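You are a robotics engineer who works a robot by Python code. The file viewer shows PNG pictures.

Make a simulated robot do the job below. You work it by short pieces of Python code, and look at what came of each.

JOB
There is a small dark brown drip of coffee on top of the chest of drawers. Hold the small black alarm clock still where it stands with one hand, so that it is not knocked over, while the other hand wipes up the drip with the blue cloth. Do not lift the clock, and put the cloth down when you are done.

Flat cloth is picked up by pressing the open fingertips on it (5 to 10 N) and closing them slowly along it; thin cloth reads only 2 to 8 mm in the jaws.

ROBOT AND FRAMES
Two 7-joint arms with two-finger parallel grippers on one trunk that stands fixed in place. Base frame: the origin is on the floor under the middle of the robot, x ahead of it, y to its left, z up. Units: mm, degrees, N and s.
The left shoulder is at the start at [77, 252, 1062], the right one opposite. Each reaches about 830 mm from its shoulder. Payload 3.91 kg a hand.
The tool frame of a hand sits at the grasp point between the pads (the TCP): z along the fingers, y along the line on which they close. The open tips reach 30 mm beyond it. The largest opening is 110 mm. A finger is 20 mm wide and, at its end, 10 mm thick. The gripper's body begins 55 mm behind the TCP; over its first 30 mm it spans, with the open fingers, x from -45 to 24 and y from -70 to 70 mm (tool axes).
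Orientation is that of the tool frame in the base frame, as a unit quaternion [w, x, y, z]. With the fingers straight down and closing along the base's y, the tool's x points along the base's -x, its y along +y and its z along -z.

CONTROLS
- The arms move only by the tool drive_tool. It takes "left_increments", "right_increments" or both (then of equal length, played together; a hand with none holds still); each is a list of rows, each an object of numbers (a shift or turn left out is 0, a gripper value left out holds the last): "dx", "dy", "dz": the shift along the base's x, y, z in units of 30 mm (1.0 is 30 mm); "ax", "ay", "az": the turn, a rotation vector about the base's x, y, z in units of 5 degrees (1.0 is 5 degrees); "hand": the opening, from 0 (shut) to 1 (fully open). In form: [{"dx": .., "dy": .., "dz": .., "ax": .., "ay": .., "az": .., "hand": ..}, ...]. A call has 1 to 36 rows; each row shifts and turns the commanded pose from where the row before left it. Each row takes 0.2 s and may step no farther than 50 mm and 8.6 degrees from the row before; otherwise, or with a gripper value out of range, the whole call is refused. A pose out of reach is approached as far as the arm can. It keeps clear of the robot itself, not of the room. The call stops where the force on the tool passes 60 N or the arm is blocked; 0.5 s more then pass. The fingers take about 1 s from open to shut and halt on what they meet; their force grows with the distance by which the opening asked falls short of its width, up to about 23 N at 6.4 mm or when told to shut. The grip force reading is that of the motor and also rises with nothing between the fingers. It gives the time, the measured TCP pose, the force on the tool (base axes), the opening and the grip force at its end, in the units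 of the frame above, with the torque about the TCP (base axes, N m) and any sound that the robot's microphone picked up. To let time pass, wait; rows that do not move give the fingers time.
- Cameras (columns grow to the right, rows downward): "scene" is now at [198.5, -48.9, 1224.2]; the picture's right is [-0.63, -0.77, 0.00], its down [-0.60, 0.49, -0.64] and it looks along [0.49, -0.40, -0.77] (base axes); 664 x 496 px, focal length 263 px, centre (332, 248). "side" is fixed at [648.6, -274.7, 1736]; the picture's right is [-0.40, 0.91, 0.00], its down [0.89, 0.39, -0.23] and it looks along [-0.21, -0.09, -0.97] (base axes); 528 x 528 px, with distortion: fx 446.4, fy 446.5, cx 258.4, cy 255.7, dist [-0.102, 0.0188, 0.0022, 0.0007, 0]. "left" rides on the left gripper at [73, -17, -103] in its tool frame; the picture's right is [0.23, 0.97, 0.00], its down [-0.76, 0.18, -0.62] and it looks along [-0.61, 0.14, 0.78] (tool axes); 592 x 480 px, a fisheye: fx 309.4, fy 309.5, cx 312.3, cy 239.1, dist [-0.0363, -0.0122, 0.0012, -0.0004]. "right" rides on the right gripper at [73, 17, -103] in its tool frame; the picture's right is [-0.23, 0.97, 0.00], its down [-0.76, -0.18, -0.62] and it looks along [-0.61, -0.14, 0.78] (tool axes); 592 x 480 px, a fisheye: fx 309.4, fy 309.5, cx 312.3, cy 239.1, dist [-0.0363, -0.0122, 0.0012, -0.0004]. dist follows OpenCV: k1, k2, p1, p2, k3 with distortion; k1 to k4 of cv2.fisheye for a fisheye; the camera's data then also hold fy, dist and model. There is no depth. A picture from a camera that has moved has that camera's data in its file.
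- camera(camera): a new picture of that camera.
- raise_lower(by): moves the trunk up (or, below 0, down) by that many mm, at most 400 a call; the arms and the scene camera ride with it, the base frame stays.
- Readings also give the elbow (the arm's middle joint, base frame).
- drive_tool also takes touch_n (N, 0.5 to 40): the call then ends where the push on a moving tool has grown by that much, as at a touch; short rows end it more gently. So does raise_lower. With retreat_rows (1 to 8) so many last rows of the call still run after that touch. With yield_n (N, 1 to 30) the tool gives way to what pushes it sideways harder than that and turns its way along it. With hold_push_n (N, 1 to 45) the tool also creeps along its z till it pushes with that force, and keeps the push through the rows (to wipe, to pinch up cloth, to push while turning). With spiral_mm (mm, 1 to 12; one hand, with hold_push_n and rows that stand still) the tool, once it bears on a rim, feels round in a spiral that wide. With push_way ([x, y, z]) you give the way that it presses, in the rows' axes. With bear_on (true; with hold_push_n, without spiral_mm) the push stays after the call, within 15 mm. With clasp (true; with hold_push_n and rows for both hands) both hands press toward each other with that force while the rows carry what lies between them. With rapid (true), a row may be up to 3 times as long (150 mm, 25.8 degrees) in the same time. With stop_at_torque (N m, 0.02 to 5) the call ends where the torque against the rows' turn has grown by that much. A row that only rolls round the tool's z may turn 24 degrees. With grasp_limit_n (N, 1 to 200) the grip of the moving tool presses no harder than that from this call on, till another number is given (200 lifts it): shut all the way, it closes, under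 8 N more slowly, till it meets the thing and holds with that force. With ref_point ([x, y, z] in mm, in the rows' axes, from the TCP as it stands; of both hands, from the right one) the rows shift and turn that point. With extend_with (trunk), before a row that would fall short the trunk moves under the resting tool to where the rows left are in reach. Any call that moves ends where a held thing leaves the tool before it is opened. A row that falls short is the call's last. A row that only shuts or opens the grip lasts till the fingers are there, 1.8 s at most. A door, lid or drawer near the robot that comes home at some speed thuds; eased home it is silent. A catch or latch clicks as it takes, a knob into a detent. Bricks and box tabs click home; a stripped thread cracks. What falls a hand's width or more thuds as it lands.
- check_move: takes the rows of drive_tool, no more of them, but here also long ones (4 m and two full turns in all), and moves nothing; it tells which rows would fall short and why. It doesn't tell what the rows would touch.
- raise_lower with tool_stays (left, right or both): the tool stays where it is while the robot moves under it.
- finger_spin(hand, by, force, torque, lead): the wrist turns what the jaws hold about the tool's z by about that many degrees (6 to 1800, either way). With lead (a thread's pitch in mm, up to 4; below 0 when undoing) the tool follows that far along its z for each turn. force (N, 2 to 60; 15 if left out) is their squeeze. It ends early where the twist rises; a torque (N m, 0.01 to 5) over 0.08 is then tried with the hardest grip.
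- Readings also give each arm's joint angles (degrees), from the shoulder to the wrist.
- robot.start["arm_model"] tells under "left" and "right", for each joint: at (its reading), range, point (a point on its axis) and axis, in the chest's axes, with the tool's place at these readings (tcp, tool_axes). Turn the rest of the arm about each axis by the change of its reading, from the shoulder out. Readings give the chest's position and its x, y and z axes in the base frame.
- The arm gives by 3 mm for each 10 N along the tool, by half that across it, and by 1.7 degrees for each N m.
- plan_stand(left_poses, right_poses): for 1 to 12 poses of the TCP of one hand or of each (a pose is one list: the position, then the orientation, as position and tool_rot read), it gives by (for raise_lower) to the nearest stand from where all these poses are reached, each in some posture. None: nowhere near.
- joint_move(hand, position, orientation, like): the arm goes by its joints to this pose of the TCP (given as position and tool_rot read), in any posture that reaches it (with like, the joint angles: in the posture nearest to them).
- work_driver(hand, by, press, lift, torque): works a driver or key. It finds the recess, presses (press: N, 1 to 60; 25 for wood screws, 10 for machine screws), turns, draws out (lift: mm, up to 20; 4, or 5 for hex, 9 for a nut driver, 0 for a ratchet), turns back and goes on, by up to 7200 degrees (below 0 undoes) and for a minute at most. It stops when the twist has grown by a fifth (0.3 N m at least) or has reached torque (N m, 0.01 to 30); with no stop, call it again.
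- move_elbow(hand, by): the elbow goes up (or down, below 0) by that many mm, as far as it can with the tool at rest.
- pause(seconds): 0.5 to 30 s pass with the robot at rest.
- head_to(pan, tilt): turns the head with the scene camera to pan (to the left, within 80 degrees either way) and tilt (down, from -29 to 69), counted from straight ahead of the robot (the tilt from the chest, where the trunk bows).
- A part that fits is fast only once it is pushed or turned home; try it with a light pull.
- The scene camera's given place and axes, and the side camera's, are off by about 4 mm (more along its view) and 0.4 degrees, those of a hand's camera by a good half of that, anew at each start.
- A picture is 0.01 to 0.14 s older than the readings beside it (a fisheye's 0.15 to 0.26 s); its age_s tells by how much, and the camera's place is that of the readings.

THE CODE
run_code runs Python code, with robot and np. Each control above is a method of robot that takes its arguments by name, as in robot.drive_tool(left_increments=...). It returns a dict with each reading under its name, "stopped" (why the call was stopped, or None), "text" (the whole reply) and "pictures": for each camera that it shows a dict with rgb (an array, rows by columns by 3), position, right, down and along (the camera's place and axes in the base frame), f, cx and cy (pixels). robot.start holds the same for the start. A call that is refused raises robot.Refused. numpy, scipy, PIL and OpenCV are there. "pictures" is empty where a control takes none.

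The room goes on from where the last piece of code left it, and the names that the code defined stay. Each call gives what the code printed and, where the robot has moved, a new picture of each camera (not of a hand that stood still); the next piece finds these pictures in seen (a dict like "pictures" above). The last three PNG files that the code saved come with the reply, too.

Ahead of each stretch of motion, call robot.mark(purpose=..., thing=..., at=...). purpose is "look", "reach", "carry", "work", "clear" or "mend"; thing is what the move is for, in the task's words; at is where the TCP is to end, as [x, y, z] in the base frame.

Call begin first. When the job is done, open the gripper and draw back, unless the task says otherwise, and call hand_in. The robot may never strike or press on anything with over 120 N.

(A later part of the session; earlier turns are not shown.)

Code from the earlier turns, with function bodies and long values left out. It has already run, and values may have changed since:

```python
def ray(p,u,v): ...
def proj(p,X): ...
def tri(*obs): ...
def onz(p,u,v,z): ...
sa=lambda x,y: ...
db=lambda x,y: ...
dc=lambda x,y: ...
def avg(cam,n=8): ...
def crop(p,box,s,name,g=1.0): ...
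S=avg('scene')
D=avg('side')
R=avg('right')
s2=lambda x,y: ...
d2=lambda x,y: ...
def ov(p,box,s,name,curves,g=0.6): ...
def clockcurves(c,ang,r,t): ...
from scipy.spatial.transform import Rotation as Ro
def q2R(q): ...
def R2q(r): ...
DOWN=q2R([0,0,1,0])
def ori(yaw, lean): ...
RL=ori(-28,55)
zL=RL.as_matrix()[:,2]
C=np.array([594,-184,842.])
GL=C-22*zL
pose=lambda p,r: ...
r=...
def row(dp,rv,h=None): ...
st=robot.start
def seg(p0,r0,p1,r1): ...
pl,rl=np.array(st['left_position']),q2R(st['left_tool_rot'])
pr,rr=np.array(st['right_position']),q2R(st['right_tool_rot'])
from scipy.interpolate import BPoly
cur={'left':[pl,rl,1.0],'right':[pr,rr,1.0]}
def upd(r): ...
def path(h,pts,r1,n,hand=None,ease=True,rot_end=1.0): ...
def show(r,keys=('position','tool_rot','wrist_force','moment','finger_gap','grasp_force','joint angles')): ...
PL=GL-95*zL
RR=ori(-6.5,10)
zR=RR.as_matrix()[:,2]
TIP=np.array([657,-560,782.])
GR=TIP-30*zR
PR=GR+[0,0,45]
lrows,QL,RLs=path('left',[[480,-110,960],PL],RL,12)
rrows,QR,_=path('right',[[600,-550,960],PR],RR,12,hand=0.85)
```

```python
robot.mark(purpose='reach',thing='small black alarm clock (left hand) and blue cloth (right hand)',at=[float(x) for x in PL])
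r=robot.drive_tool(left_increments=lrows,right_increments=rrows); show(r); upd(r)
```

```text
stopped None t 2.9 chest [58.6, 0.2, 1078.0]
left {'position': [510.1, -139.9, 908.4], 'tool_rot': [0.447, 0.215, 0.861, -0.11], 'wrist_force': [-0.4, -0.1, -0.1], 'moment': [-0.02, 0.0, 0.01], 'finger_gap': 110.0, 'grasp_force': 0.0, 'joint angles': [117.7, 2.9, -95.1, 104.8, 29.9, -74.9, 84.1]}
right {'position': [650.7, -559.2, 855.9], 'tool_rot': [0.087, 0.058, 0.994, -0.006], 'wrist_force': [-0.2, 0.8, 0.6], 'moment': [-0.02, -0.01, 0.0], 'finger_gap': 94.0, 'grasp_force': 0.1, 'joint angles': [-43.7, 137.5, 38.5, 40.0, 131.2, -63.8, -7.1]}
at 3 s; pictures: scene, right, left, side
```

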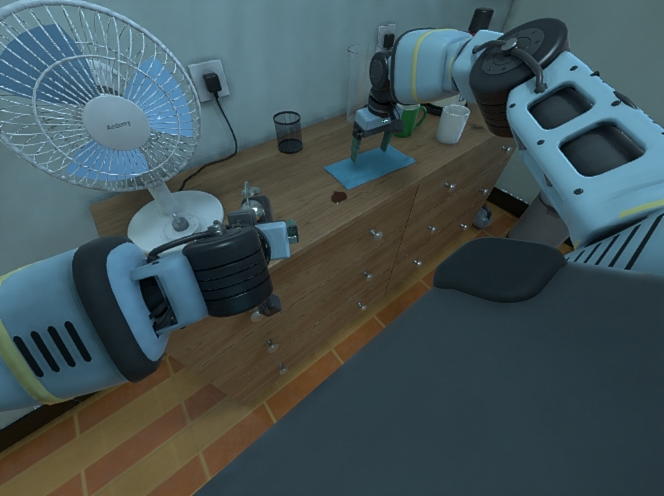

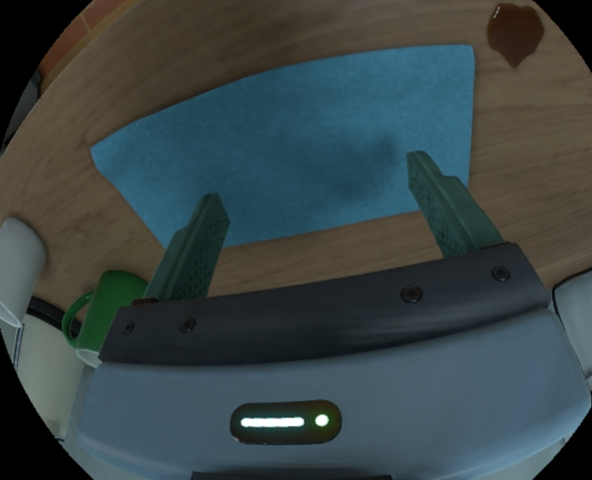

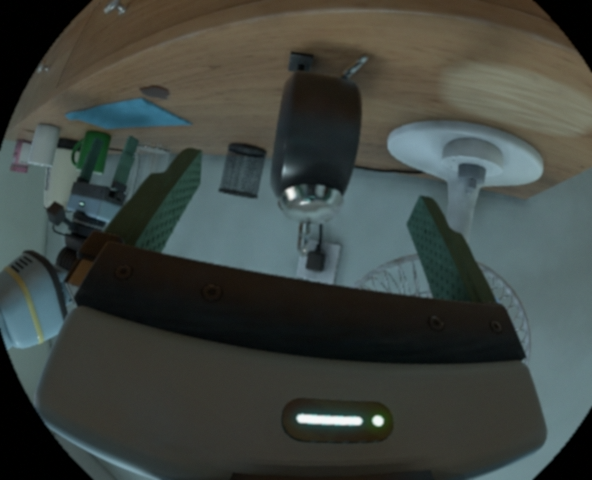

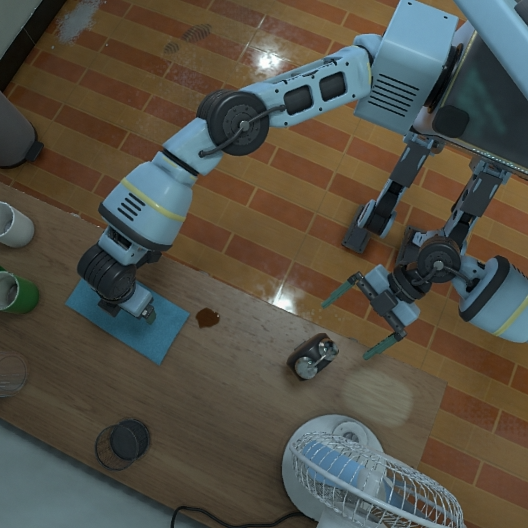

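```python
L1=avg('left',6);R1=avg('right',4);D1=avg('side',4)
cv=clockcurves((596,-180,842),-28,48,42)
a=np.radians(-28);u=np.array([np.cos(a),np.sin(a),0]);n=np.array([-np.sin(a),np.cos(a),0])
cv+= [(np.array([C+n*s-[0,0,15],C+n*s+[0,0,15]]),'cyan') for s in(-26,26)]
ov(L1,(240,40,400,270),5,'a.png',cv)
# finger alignment of the camera
pl_,rl_=cur['left'][:2]
fc=[(np.array([pl_+rl_.apply([x,s*55,z]) for x,z in[(10,-20),(10,30),(-10,30),(-10,-20)]]),'red') for s in(-1,1)]
ov(L1,(100,100,520,320),3,'b.png',fc)
ov(D1,(270,255,430,395),7,'c.png',fc+cv)
print(tri((R1,515,33),(D,207.5,317.5)), tri((R1,473,45),dc(750,418)),tri((R1,473,45),(L1,143,98),(R,387.5,263.5)))
```

```text
(array([ 607.8, -412.8,  783.5]), [2.0, 2.0]) (array([ 613.6, -450. ,  790.6]), [0.1, 0.1]) (array([ 617.1, -446.3,  781.4]), [1.0, 0.5, 1.1])
at 3 s; pictures: a.png, b.png, c.png
```

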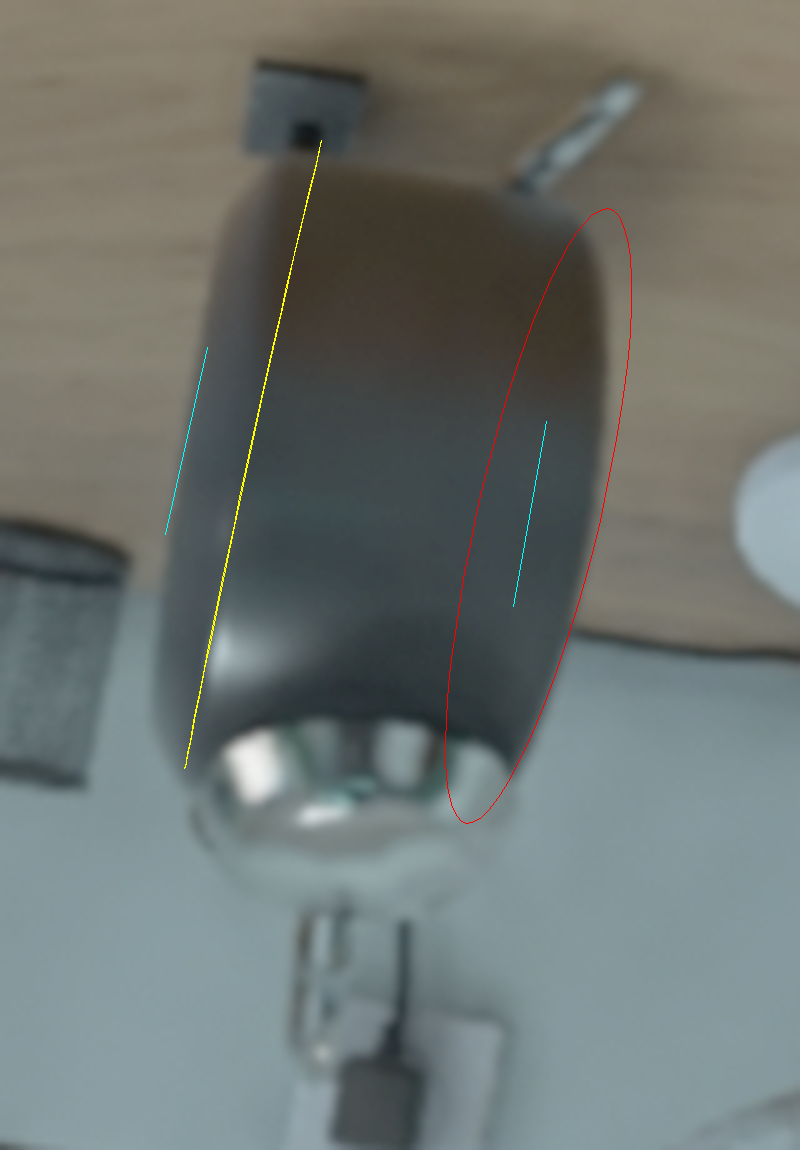

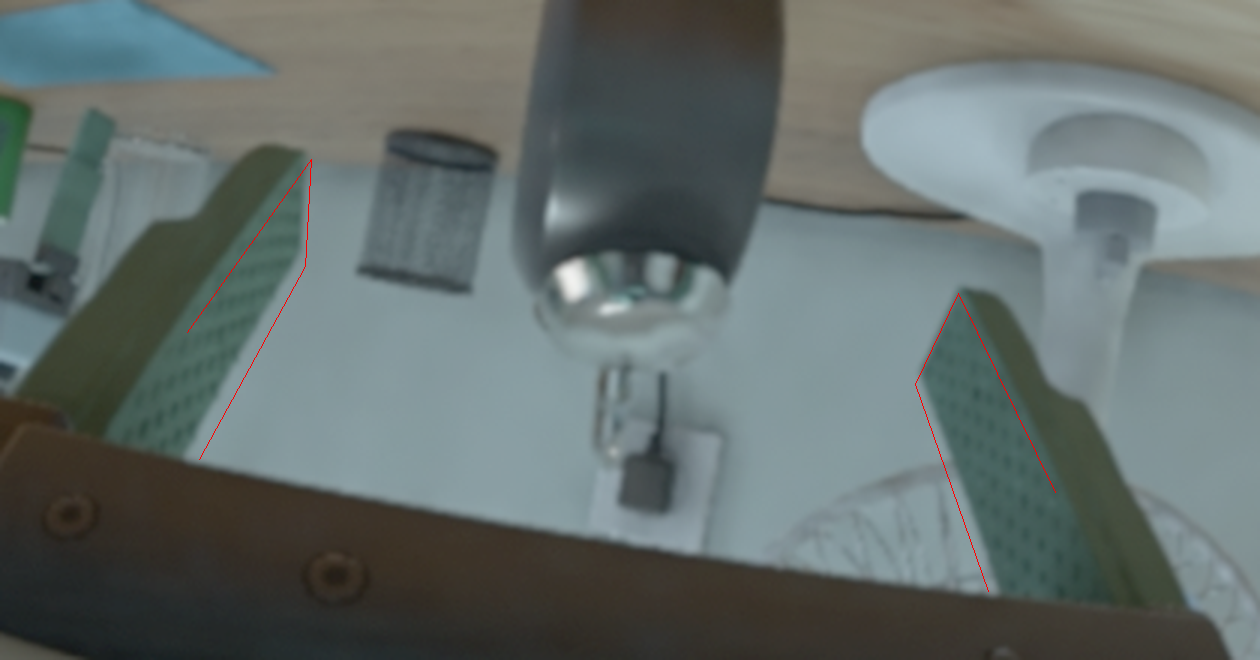

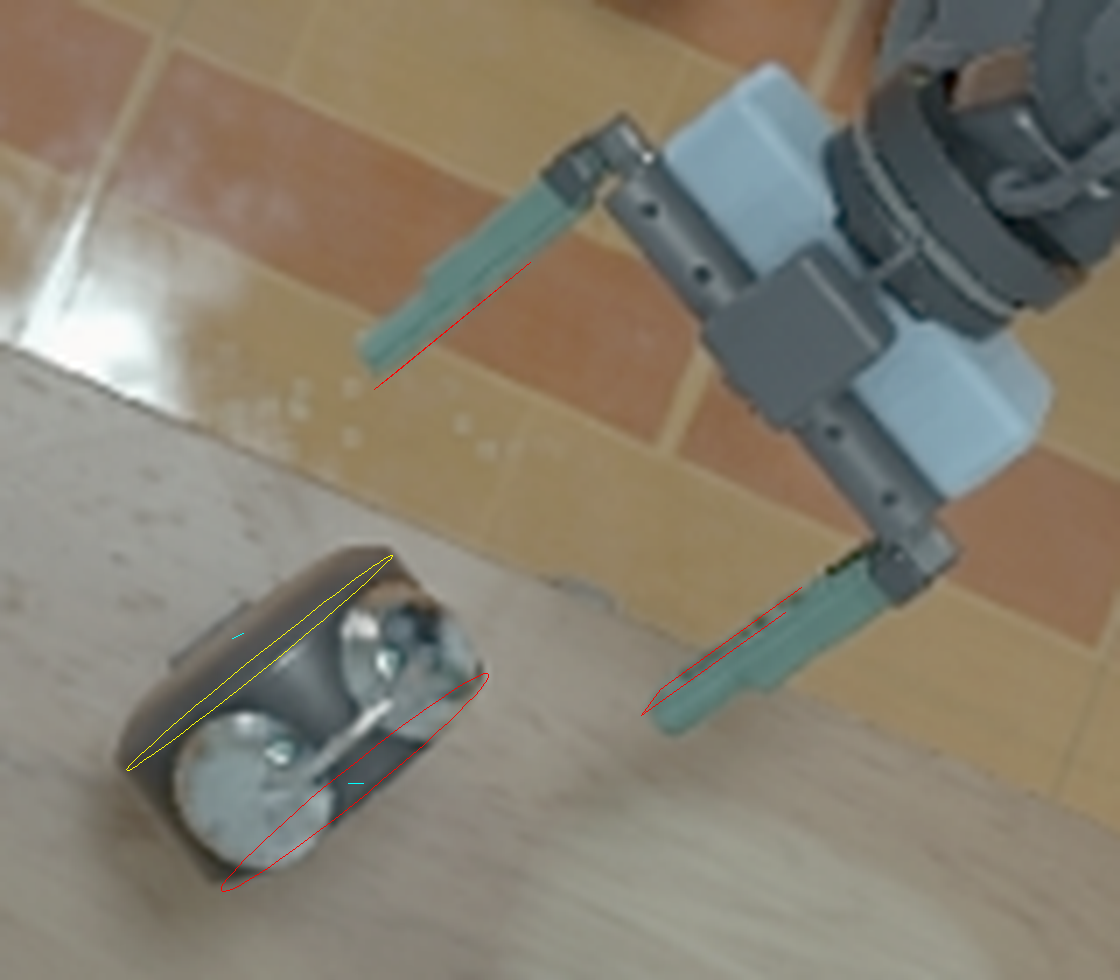

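```python
from scipy.optimize import least_squares
from scipy.spatial import ConvexHull
obsL=[(283,162),(250,190),(225,225),(207,320),(187,440),(167,580),(153,690),(165,750),(350,168),(430,178),(560,200),(590,225),(606,300),(607,400),(596,520),(572,640),(540,725)]
obsL=np.array([(240+x/5-.5,40+y/5-.5) for x,y in obsL])
obsD=np.array([d2(*q)[1:] for q in[(165,487),(178,425),(215,380),(390,240),(450,200),(500,181),(553,180),(205,542),(260,610),(305,660),(510,553),(570,500),(690,365),(575,210)]])
obsS=np.array([s2(*q)[1:] for q in[(235,530),(265,625),(325,720),(420,708),(520,685),(556,620),(535,480),(510,340),(485,265),(445,230),(330,242),(240,262),(212,320)]])
def model(x):
    c=x[:3];Rm=Ro.from_euler('zx',[0,x[4]],degrees=True);Rm=Ro.from_euler('z',x[3],degrees=True)*Rm
    r,t,r2,d=x[5:9];th=np.linspace(0,2*np.pi,90)
    rings=[c+Rm.apply(np.stack([rr_*np.cos(th),np.full_like(th,y),rr_*np.sin(th)],1)) for rr_,y in((r,t/2),(r,-t/2),(r2,-t/2-d))]
    return rings,Rm
def sd(p,pts,X,off=(0,0)):
    uv=proj(p,X)+off;H=ConvexHull(uv);return (pts@H.equations[:,:2].T+H.equations[:,2]).max(1)
def res(x):
    X=np.vstack(model(x)[0])
    return np.r_[sd(L1,obsL,X),sd(D,obsD,X,x[9:11])*1.5,sd(S,obsS,X,x[11:13])*1.5,x[9:13]*0.7]
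f=least_squares(res,[596,-180,842,-28,-3,48,42,35,8,0,0,0,0],loss='soft_l1');print(f.x.round(1),np.abs(f.fun).max())
rings,Rm=model(f.x);cv=list(zip(rings,('red','yellow','cyan')))
ov(L1,(240,40,400,270),5,'a.png',cv);ov(D,(270,315,360,405),8,'b.png',cv)
mid=f.x[:3]+Rm.apply([0,-f.x[8]/2,0]);print(mid,f.x[6]+f.x[8],Rm.apply([0,1,0]))
```

```text
[ 5.970e+02 -1.822e+02  8.436e+02 -2.820e+01 -3.900e+00  4.830e+01
  4.200e+01  3.950e+01  7.100e+00 -1.000e-01 -1.100e+00 -1.900e+00
 -1.000e+00] 1.7874674078083501
[ 595.32122542 -185.27652518  843.884881  ] 49.075719097102244 [ 0.47119826  0.87940768 -0.0679289 ]
at 3 s; pictures: a.png, b.png
```

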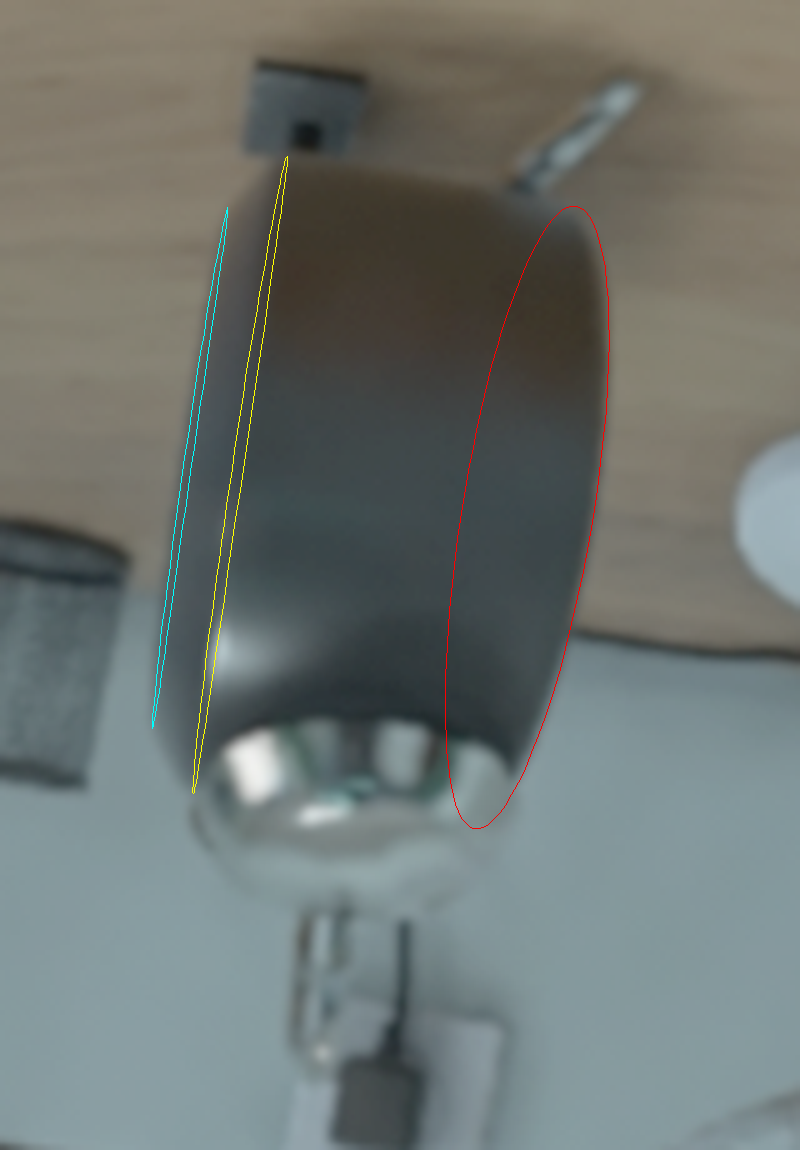

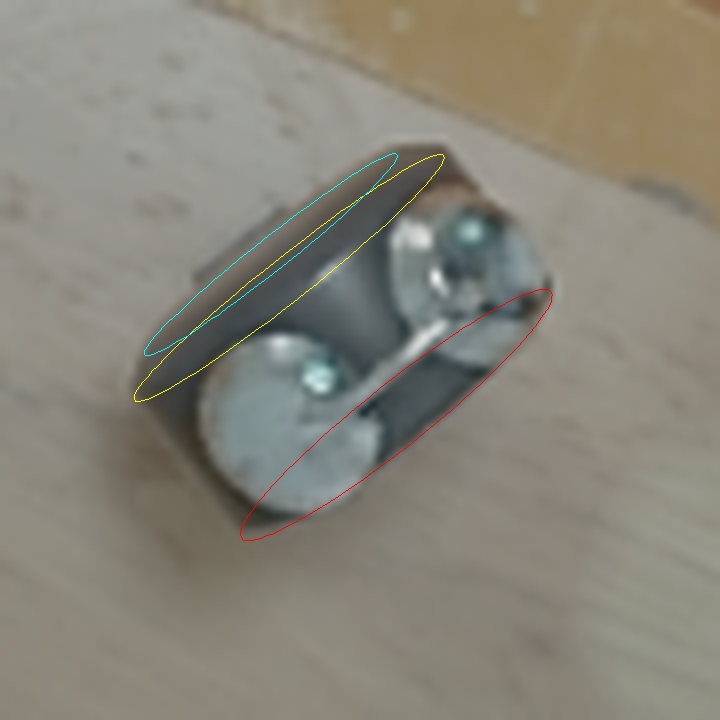

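```python
RL=Rm*Ro.from_euler('y',-55,degrees=True)*DOWN; zL=RL.as_matrix()[:,2]; nL=RL.as_matrix()[:,1]
GL=mid-22*zL-0.5*nL; print(GL)
rows,Q,_=path('left',[GL-50*zL,GL],RL,7,hand=0.68,rot_end=0.6)
robot.mark(purpose='reach',thing='small black alarm clock',at=[float(x) for x in GL])
r=robot.drive_tool(left_increments=rows); show(r); upd(r)
L2=r['pictures']['left'];D2=r['pictures']['side']
crop(D2,(270,290,390,400),8,'a.png',0.6)
```

```text
[ 579.60565944 -176.44939316  856.50837997]
stopped None t 4.7 chest [58.6, 0.1, 1077.9]
left {'position': [580.2, -175.9, 857.3], 'tool_rot': [0.441, 0.2, 0.863, -0.143], 'wrist_force': [-0.1, 0.1, -0.1], 'moment': [-0.02, -0.02, 0.0], 'finger_gap': 75.2, 'grasp_force': 0.1, 'joint angles': [110.8, -2.4, -95.3, 83.5, 26.8, -58.8, 79.2]}
right {'position': [650.7, -559.3, 856.2], 'tool_rot': [0.089, 0.057, 0.994, -0.007], 'wrist_force': [0.3, -0.5, -0.6], 'moment': [-0.01, 0.0, 0.03], 'finger_gap': 94.0, 'grasp_force': 0.0, 'joint angles': [-43.6, 137.5, 38.4, 40.2, 131.2, -63.7, -7.0]}
Traceback (most recent call last):
  File "code11", line 7, in <module>
    L2=r['pictures']['left'];D2=r['pictures']['side']
       ~~~~~~~~~~~~~^^^^^^^^
KeyError: 'left'
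at 5 s; pictures: scene, left, side
```

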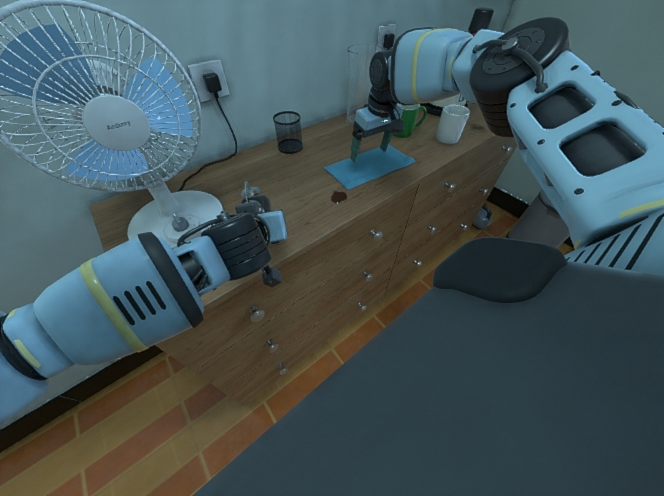

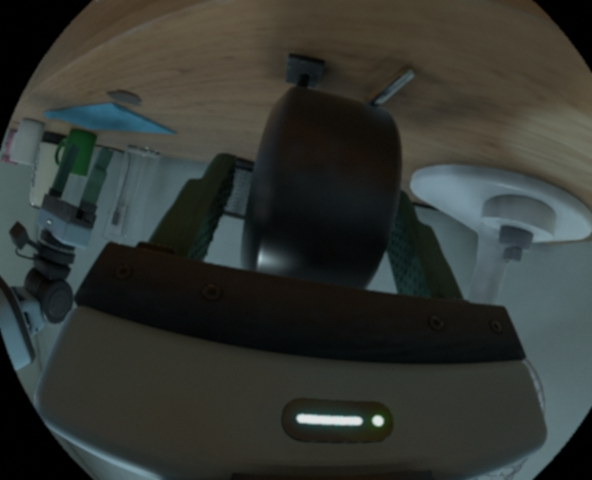

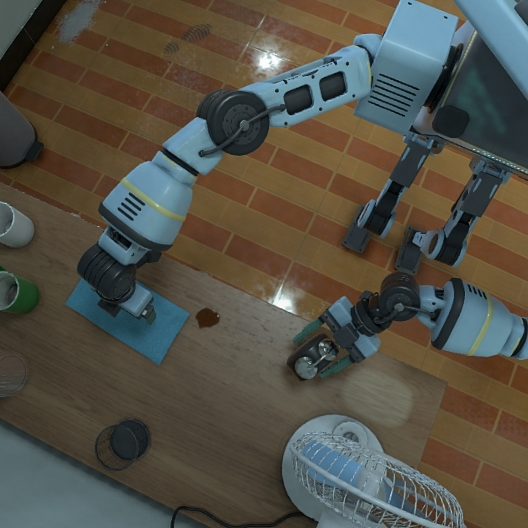

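```python
L2=avg('left',5);D2=avg('side',5)
ov(L2,(190,30,450,310),4,'a.png',cv);crop(D2,(270,290,390,400),8,'b.png',0.6)
print(cur['left'][1].inv().apply(mid-cur['left'][0]))
```

```text
[ 0.89920124 -0.16845787 22.26430236]
at 5 s; pictures: a.png, b.png
```

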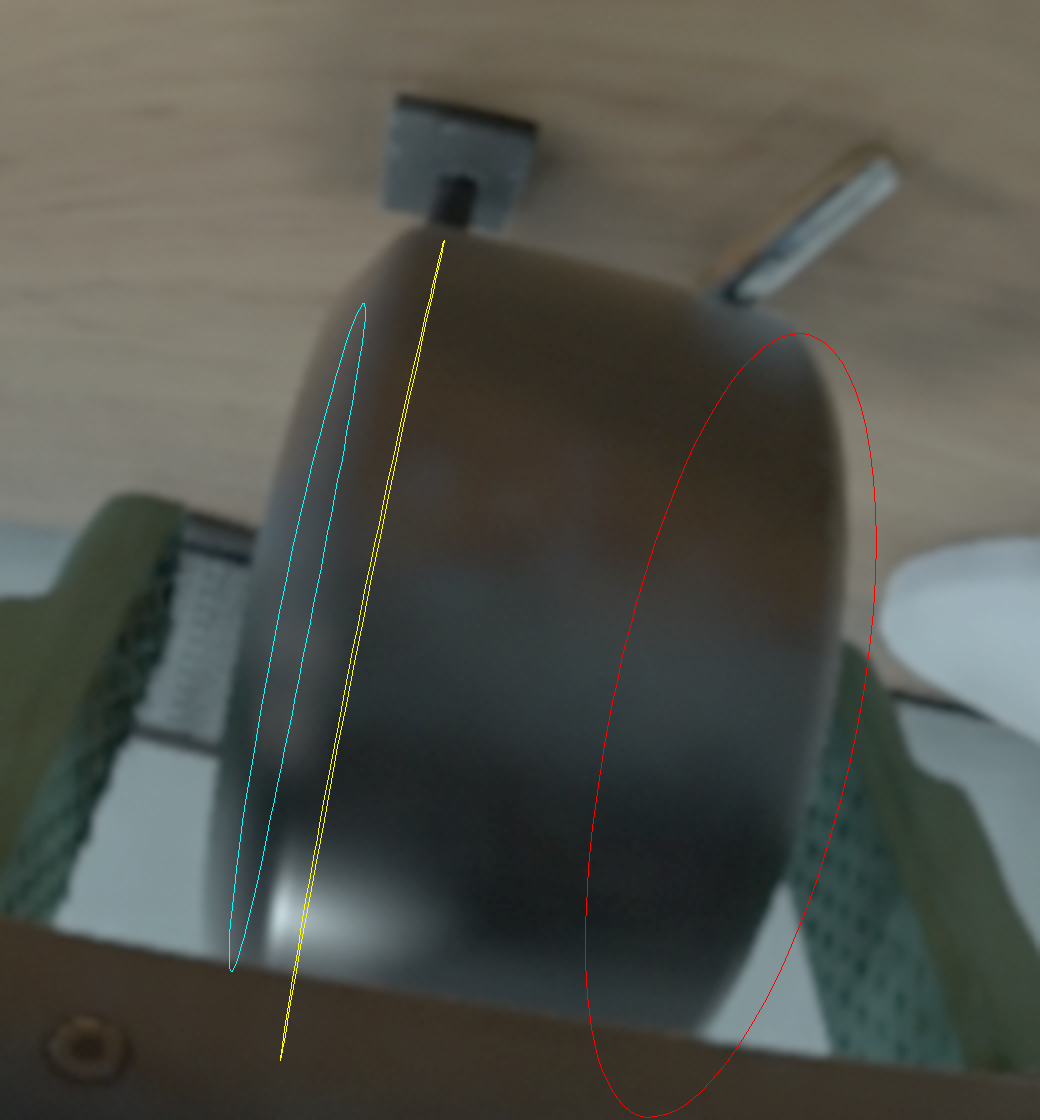

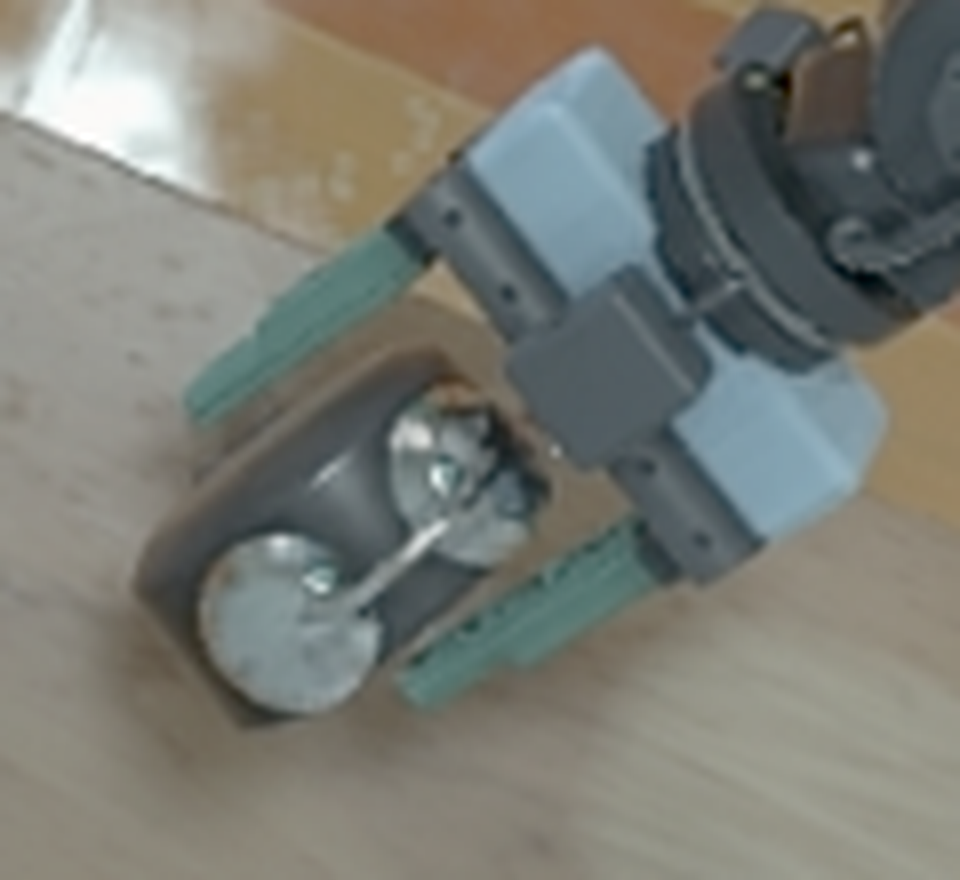

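```python
robot.mark(purpose='work',thing='hold the small black alarm clock still',at=[float(x) for x in cur['left'][0]-1.3*nL])
rows=[row(-1.3*nL,[0,0,0],0.58),row([0,0,0],[0,0,0],0.5),row([0,0,0],[0,0,0],0.0),row([0,0,0],[0,0,0]),row([0,0,0],[0,0,0])]
r=robot.drive_tool(left_increments=rows,grasp_limit_n=12); show(r); upd(r)
L3=avg('left',4);D3=avg('side',4)
ov(L3,(190,30,450,310),4,'a.png',cv);crop(D3,(270,290,390,400),8,'b.png',0.6)
```

```text
stopped None t 6.5 chest [58.6, 0.2, 1077.9]
left {'position': [580.0, -177.1, 856.4], 'tool_rot': [0.441, 0.2, 0.863, -0.143], 'wrist_force': [0.4, -0.2, -0.6], 'moment': [0.03, -0.03, 0.02], 'finger_gap': 51.3, 'grasp_force': 10.5, 'joint angles': [110.7, -2.6, -95.2, 83.3, 26.7, -58.9, 79.2]}
right {'position': [650.6, -559.2, 856.3], 'tool_rot': [0.089, 0.057, 0.994, -0.007], 'wrist_force': [-0.1, 0.4, 0.8], 'moment': [0.01, -0.01, 0.0], 'finger_gap': 94.0, 'grasp_force': 0.0, 'joint angles': [-43.6, 137.5, 38.4, 40.2, 131.2, -63.7, -7.0]}
at 7 s; pictures: scene, left, side, a.png, b.png
```

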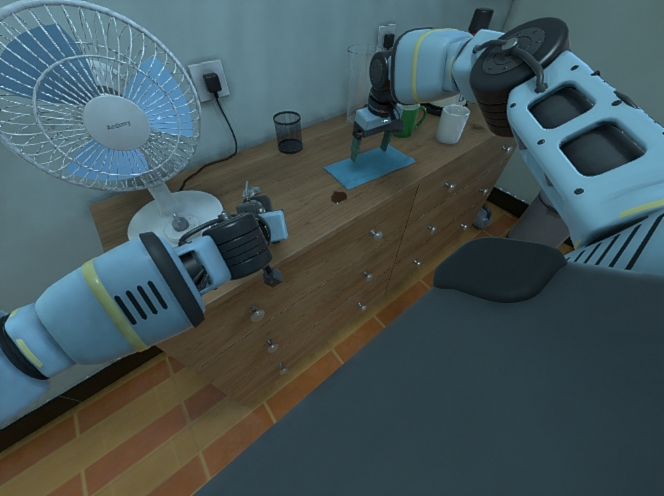

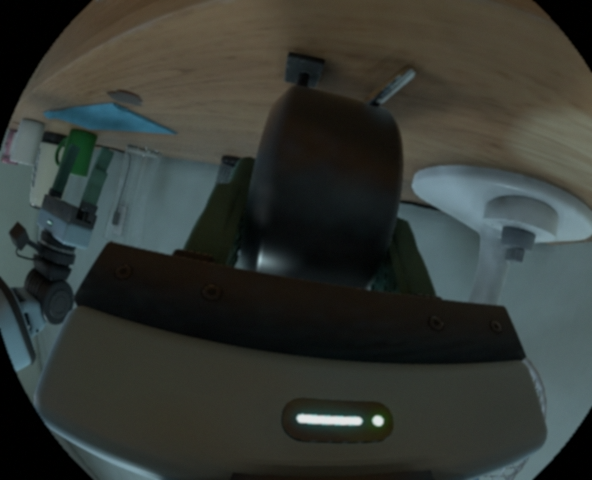

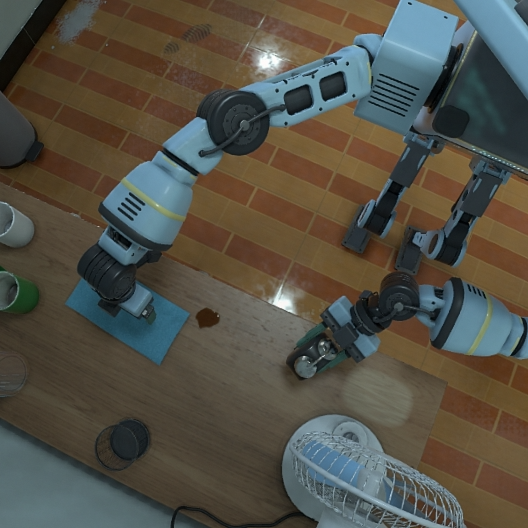

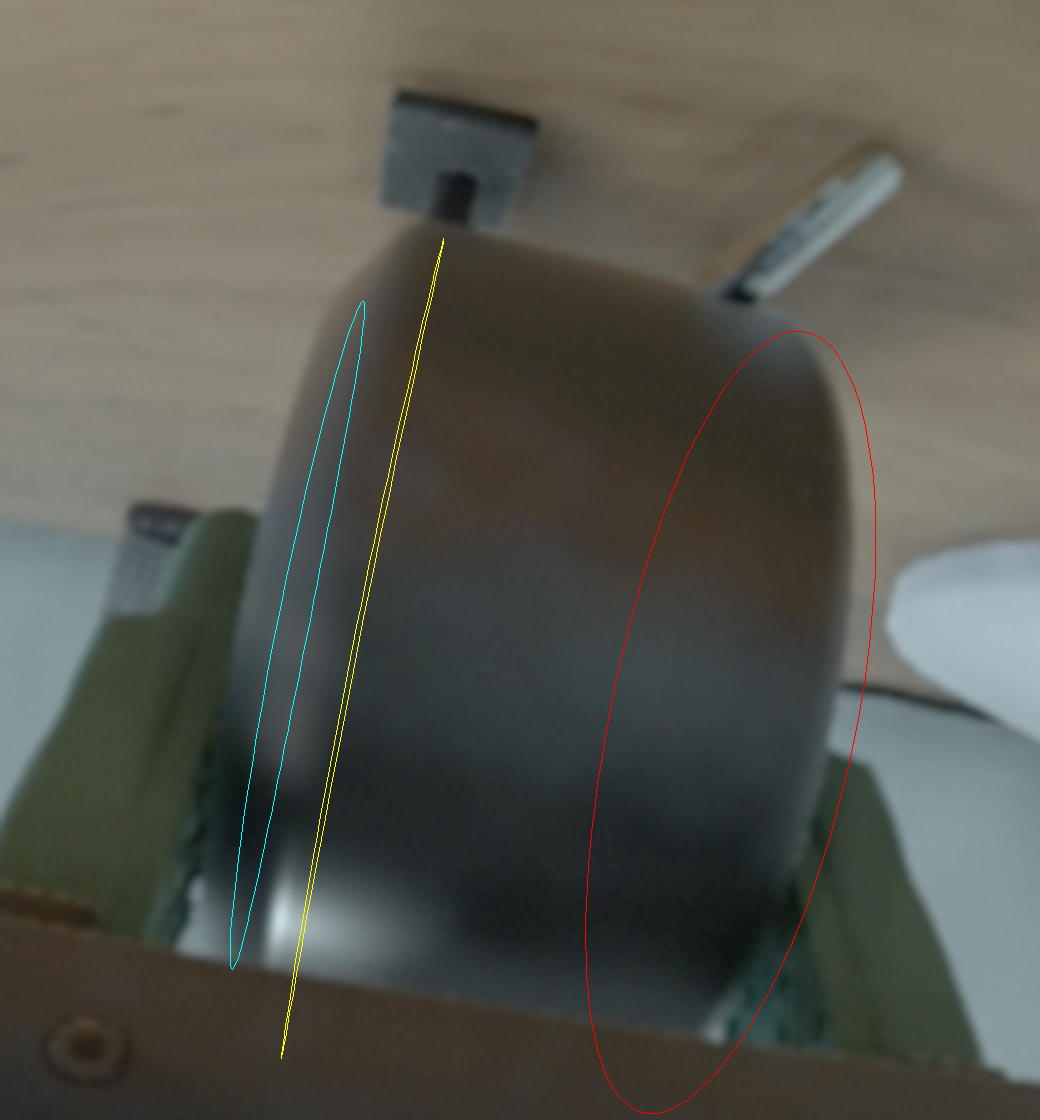

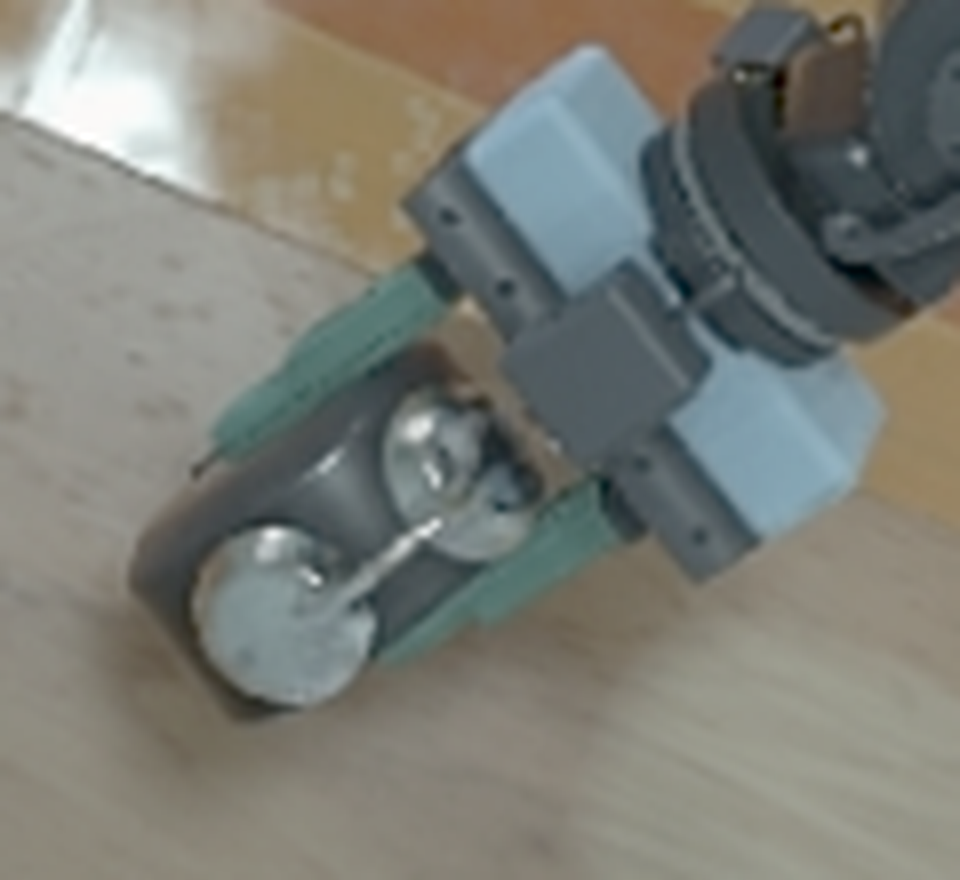

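```python
robot.mark(purpose='reach',thing='blue cloth',at=[651.,-559.,812.])
rows=[row([0,0,-5],[0,0,0]) for _ in range(7)]+[row([0,0,-2.5],[0,0,0]) for _ in range(8)]
r=robot.drive_tool(right_increments=rows,touch_n=4); show(r); upd(r)
```

```text
stopped stopped in row 13 (right hand): the force on the tool changed by as much as was asked; the commanded pose now lies on the row's line, as far along as the tool got t 9.6 chest [58.5, 0.3, 1077.9]
left {'position': [579.8, -177.1, 856.4], 'tool_rot': [0.441, 0.2, 0.863, -0.143], 'wrist_force': [0.1, 0.8, 0.2], 'moment': [-0.03, -0.03, -0.02], 'finger_gap': 51.3, 'grasp_force': 10.5, 'joint angles': [110.7, -2.6, -95.2, 83.3, 26.7, -58.9, 79.2]}
right {'position': [651.1, -558.1, 813.1], 'tool_rot': [0.089, 0.057, 0.994, -0.006], 'wrist_force': [-0.2, -0.1, 0.7], 'moment': [0.02, -0.04, 0.02], 'finger_gap': 94.0, 'grasp_force': 0.1, 'joint angles': [-49.5, 138.2, 40.1, 37.7, 132.2, -60.4, -8.2]}
at 10 s; pictures: scene, right, side
```

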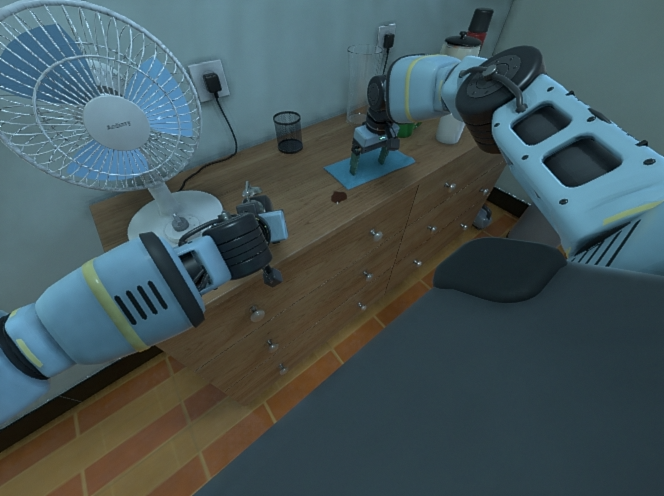

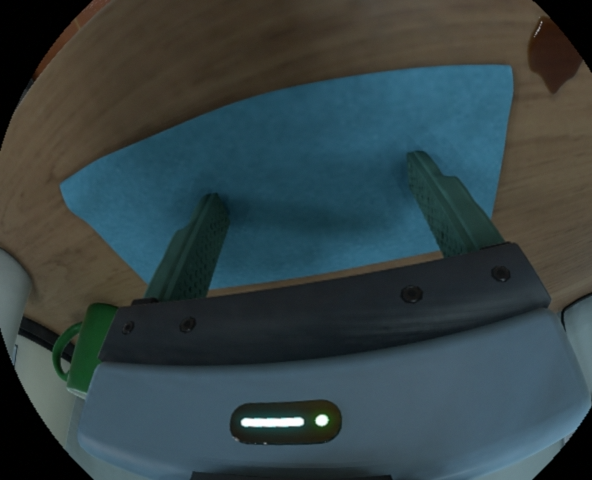

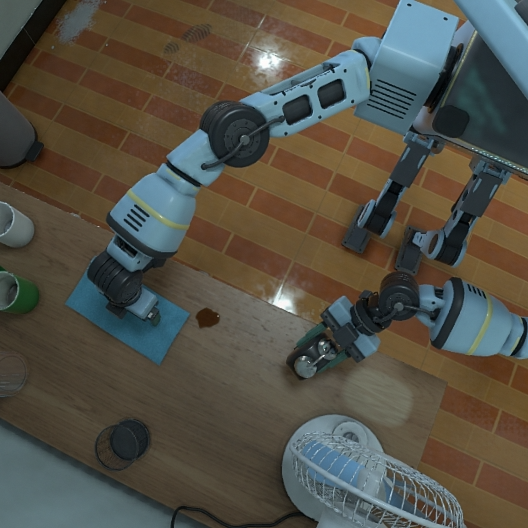

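```python
robot.mark(purpose='reach',thing='blue cloth',at=[651.,-558.,811.])
Z=[0,0,0]
rows=[row(Z,Z) for _ in range(3)]+[row(Z,Z,h) for h in np.linspace(0.85,0,12)[1:]]+[row(Z,Z,0),row(Z,Z,0)]
r=robot.drive_tool(right_increments=rows,hold_push_n=7,push_way=[0,0,-1]); show(r); upd(r); print(r['text'][:400])
```

```text
stopped None t 13.6 chest [58.1, 0.6, 1078.0]
left {'position': [579.7, -176.9, 856.4], 'tool_rot': [0.441, 0.2, 0.863, -0.143], 'wrist_force': [-0.5, 0.5, 0.0], 'moment': [-0.02, 0.05, 0.03], 'finger_gap': 51.3, 'grasp_force': 11.1, 'joint angles': [110.7, -2.6, -95.2, 83.3, 26.7, -58.9, 79.2]}
right {'position': [651.7, -558.8, 813.0], 'tool_rot': [0.089, 0.057, 0.994, -0.006], 'wrist_force': [0.9, 0.8, 6.6], 'moment': [-0.03, -0.02, 0.02], 'finger_gap': 5.3, 'grasp_force': 22.6, 'joint angles': [-49.9, 138.3, 40.5, 37.3, 132.2, -60.4, -8.4]}
time_s: 13.6
left_position: [579.7, -176.9, 856.4]
left_tool_rot: [0.441, 0.2, 0.863, -0.143]
left_wrist_force: [-0.5, 0.5, 0.0]
left_mean force: [-0.04, -0.09, -0.05]
left_moment: [-0.02, 0.05, 0.03]
left_finger_gap: 51.3
left_grasp_force: 11.1
left_joint angles: [110.7, -2.6, -95.2, 83.3, 26.7, -58.9, 79.2]
left_elbow: [398.2, 209.0, 1000.7]
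right_position: [651.7, -558.8, 813.0]
right_tool_rot:
at 14 s; pictures: scene, right, side
```

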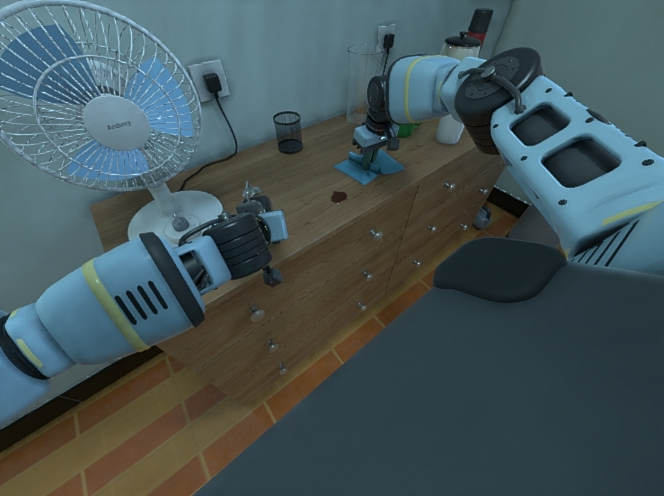

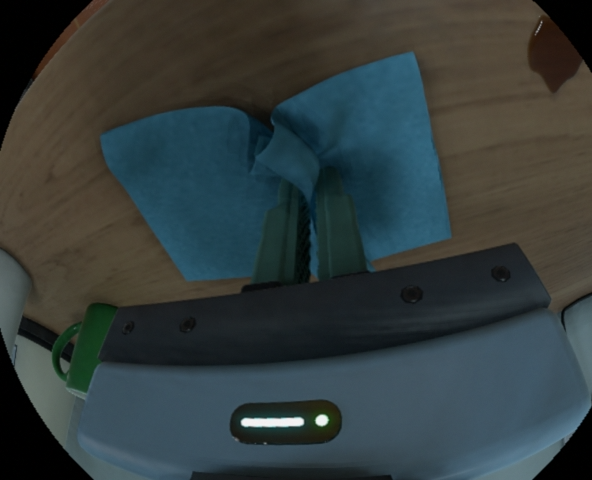

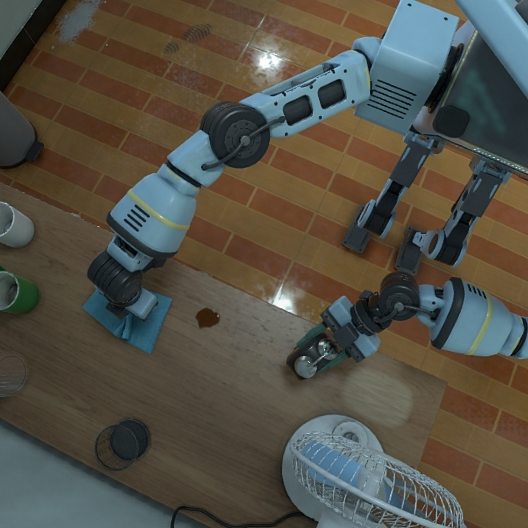

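```python
def stain(p,box):
    a=p['rgb'][box[1]:box[3],box[0]:box[2]].astype(float)
    m=(a[...,0]>1.45*a[...,1])
    v,u_=np.nonzero(m);X=np.array([onz(p,x+box[0],y+box[1],780.5) for x,y in zip(u_,v)])
    return len(X),X.min(0),X.max(0),X.mean(0)
print(stain(R1,(480,0,550,75)));print(stain(D,(192,302,226,334)))
RW=ori(-6.5,0)
p0=cur['right'][0]
W0=np.array([601,-460,822.])
rows,Q,_=path('right',[p0+[0,0,28],W0+[0,-10,12],W0],RW,8);print(Q.round())
wipe=[row([0,0,-10],Z),row([0,90,0],Z),row([16,0,0],Z),row([0,-140,0],Z)]
print(robot.check_move(right_increments=rows+wipe)['text'])
```

```text
(2263, array([ 584. , -432.9,  780.5]), array([ 633.2, -373.9,  780.5]), array([ 608.98683164, -409.91312417,  780.5       ]))
(279, array([ 589.2, -435.3,  780.5]), array([ 628.7, -390.8,  780.5]), array([ 606.81612903, -413.95053763,  780.5       ]))
[[ 652. -559.  813.]
 [ 650. -556.  821.]
 [ 644. -545.  828.]
 [ 636. -530.  831.]
 [ 626. -513.  833.]
 [ 617. -495.  832.]
 [ 609. -480.  830.]
 [ 603. -467.  826.]
 [ 601. -460.  822.]]
every row is in reach
at 14 s; pictures: scene, side
```

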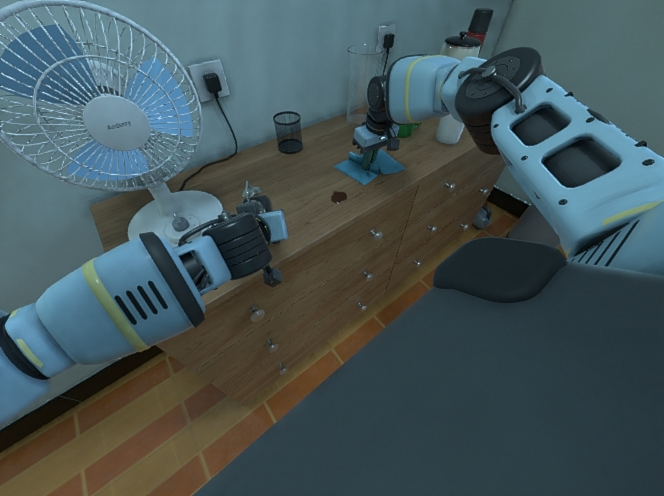

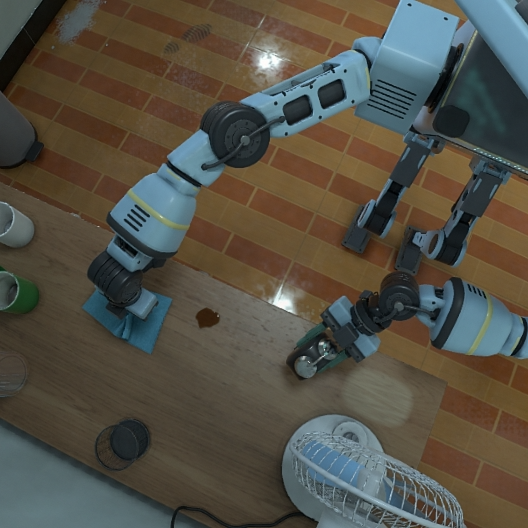

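```python
W0=np.array([600,-455,816.])
rows,Q,_=path('right',[p0+[0,0,28],W0+[0,-10,16],W0],RW,8)
robot.mark(purpose='carry',thing='blue cloth',at=[float(x) for x in W0])
r=robot.drive_tool(right_increments=rows); show(r); upd(r)
```

```text
stopped None t 15.7 chest [58.3, 0.4, 1078.0]
left {'position': [579.8, -177.1, 856.4], 'tool_rot': [0.441, 0.2, 0.863, -0.143], 'wrist_force': [0.2, 0.1, -0.6], 'moment': [0.01, 0.01, 0.02], 'finger_gap': 51.3, 'grasp_force': 10.9, 'joint angles': [110.7, -2.6, -95.2, 83.3, 26.7, -58.9, 79.2]}
right {'position': [600.2, -456.5, 814.2], 'tool_rot': [0.0, 0.055, 0.998, 0.0], 'wrist_force': [1.5, -1.7, 5.8], 'moment': [-0.08, -0.06, -0.02], 'finger_gap': 5.0, 'grasp_force': 23.0, 'joint angles': [-36.6, 137.2, 33.2, 67.3, 124.7, -60.8, 13.5]}
at 16 s; pictures: scene, right, side
```

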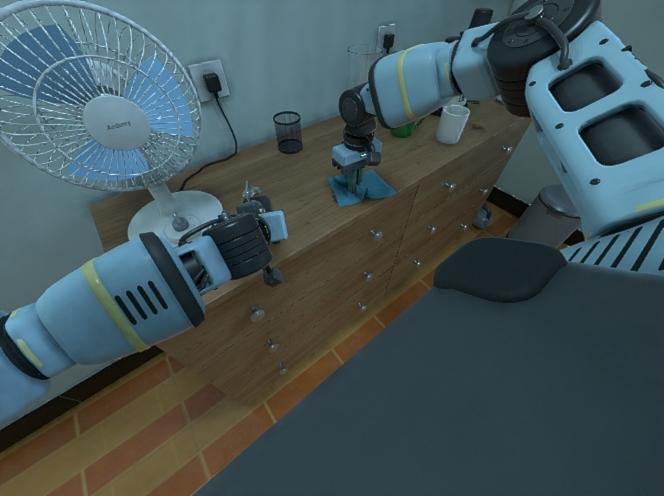

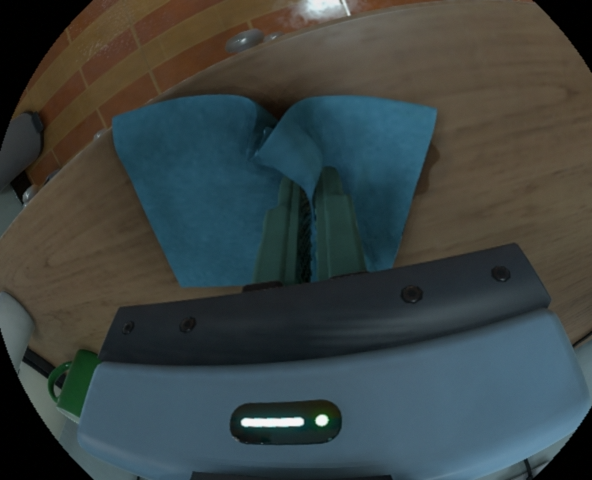

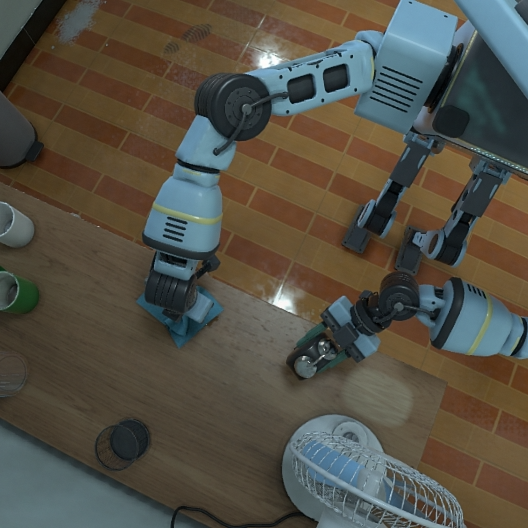

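```python
def poly(h,pts,step):
    p=cur[h][0][:2].copy();rows=[]
    for q in pts:
        q=np.array(q,float);k=max(1,int(np.ceil(np.linalg.norm(q-p)/step)))
        rows+=[row([*((q-p)/k),0],Z) for _ in range(k)];p=q
    return rows
rows=[row(Z,Z)]+poly('right',[(600,-382),(604,-372),(615,-372),(619,-382),(619,-455),(622,-505)],12.5)
print(len(rows))
robot.mark(purpose='work',thing='wipe up the drip of coffee with the blue cloth',at=[622.,-505.,813.])
r=robot.drive_tool(right_increments=rows,hold_push_n=8); show(r); upd(r)
```

```text
21
stopped None t 20.3 chest [58.6, 1.3, 1078.7]
left {'position': [579.6, -176.7, 856.4], 'tool_rot': [0.441, 0.2, 0.863, -0.143], 'wrist_force': [0.4, -0.2, -1.0], 'moment': [0.02, -0.02, -0.04], 'finger_gap': 51.3, 'grasp_force': 10.5, 'joint angles': [110.7, -2.6, -95.2, 83.3, 26.7, -58.9, 79.1]}
right {'position': [623.3, -502.5, 813.4], 'tool_rot': [0.0, 0.054, 0.999, 0.005], 'wrist_force': [-0.7, 3.7, 8.4], 'moment': [0.07, -0.08, 0.07], 'finger_gap': 5.0, 'grasp_force': 23.1, 'joint angles': [-44.6, 138.4, 38.9, 50.1, 127.9, -66.9, 1.8]}
at 20 s; pictures: scene, right, side
```

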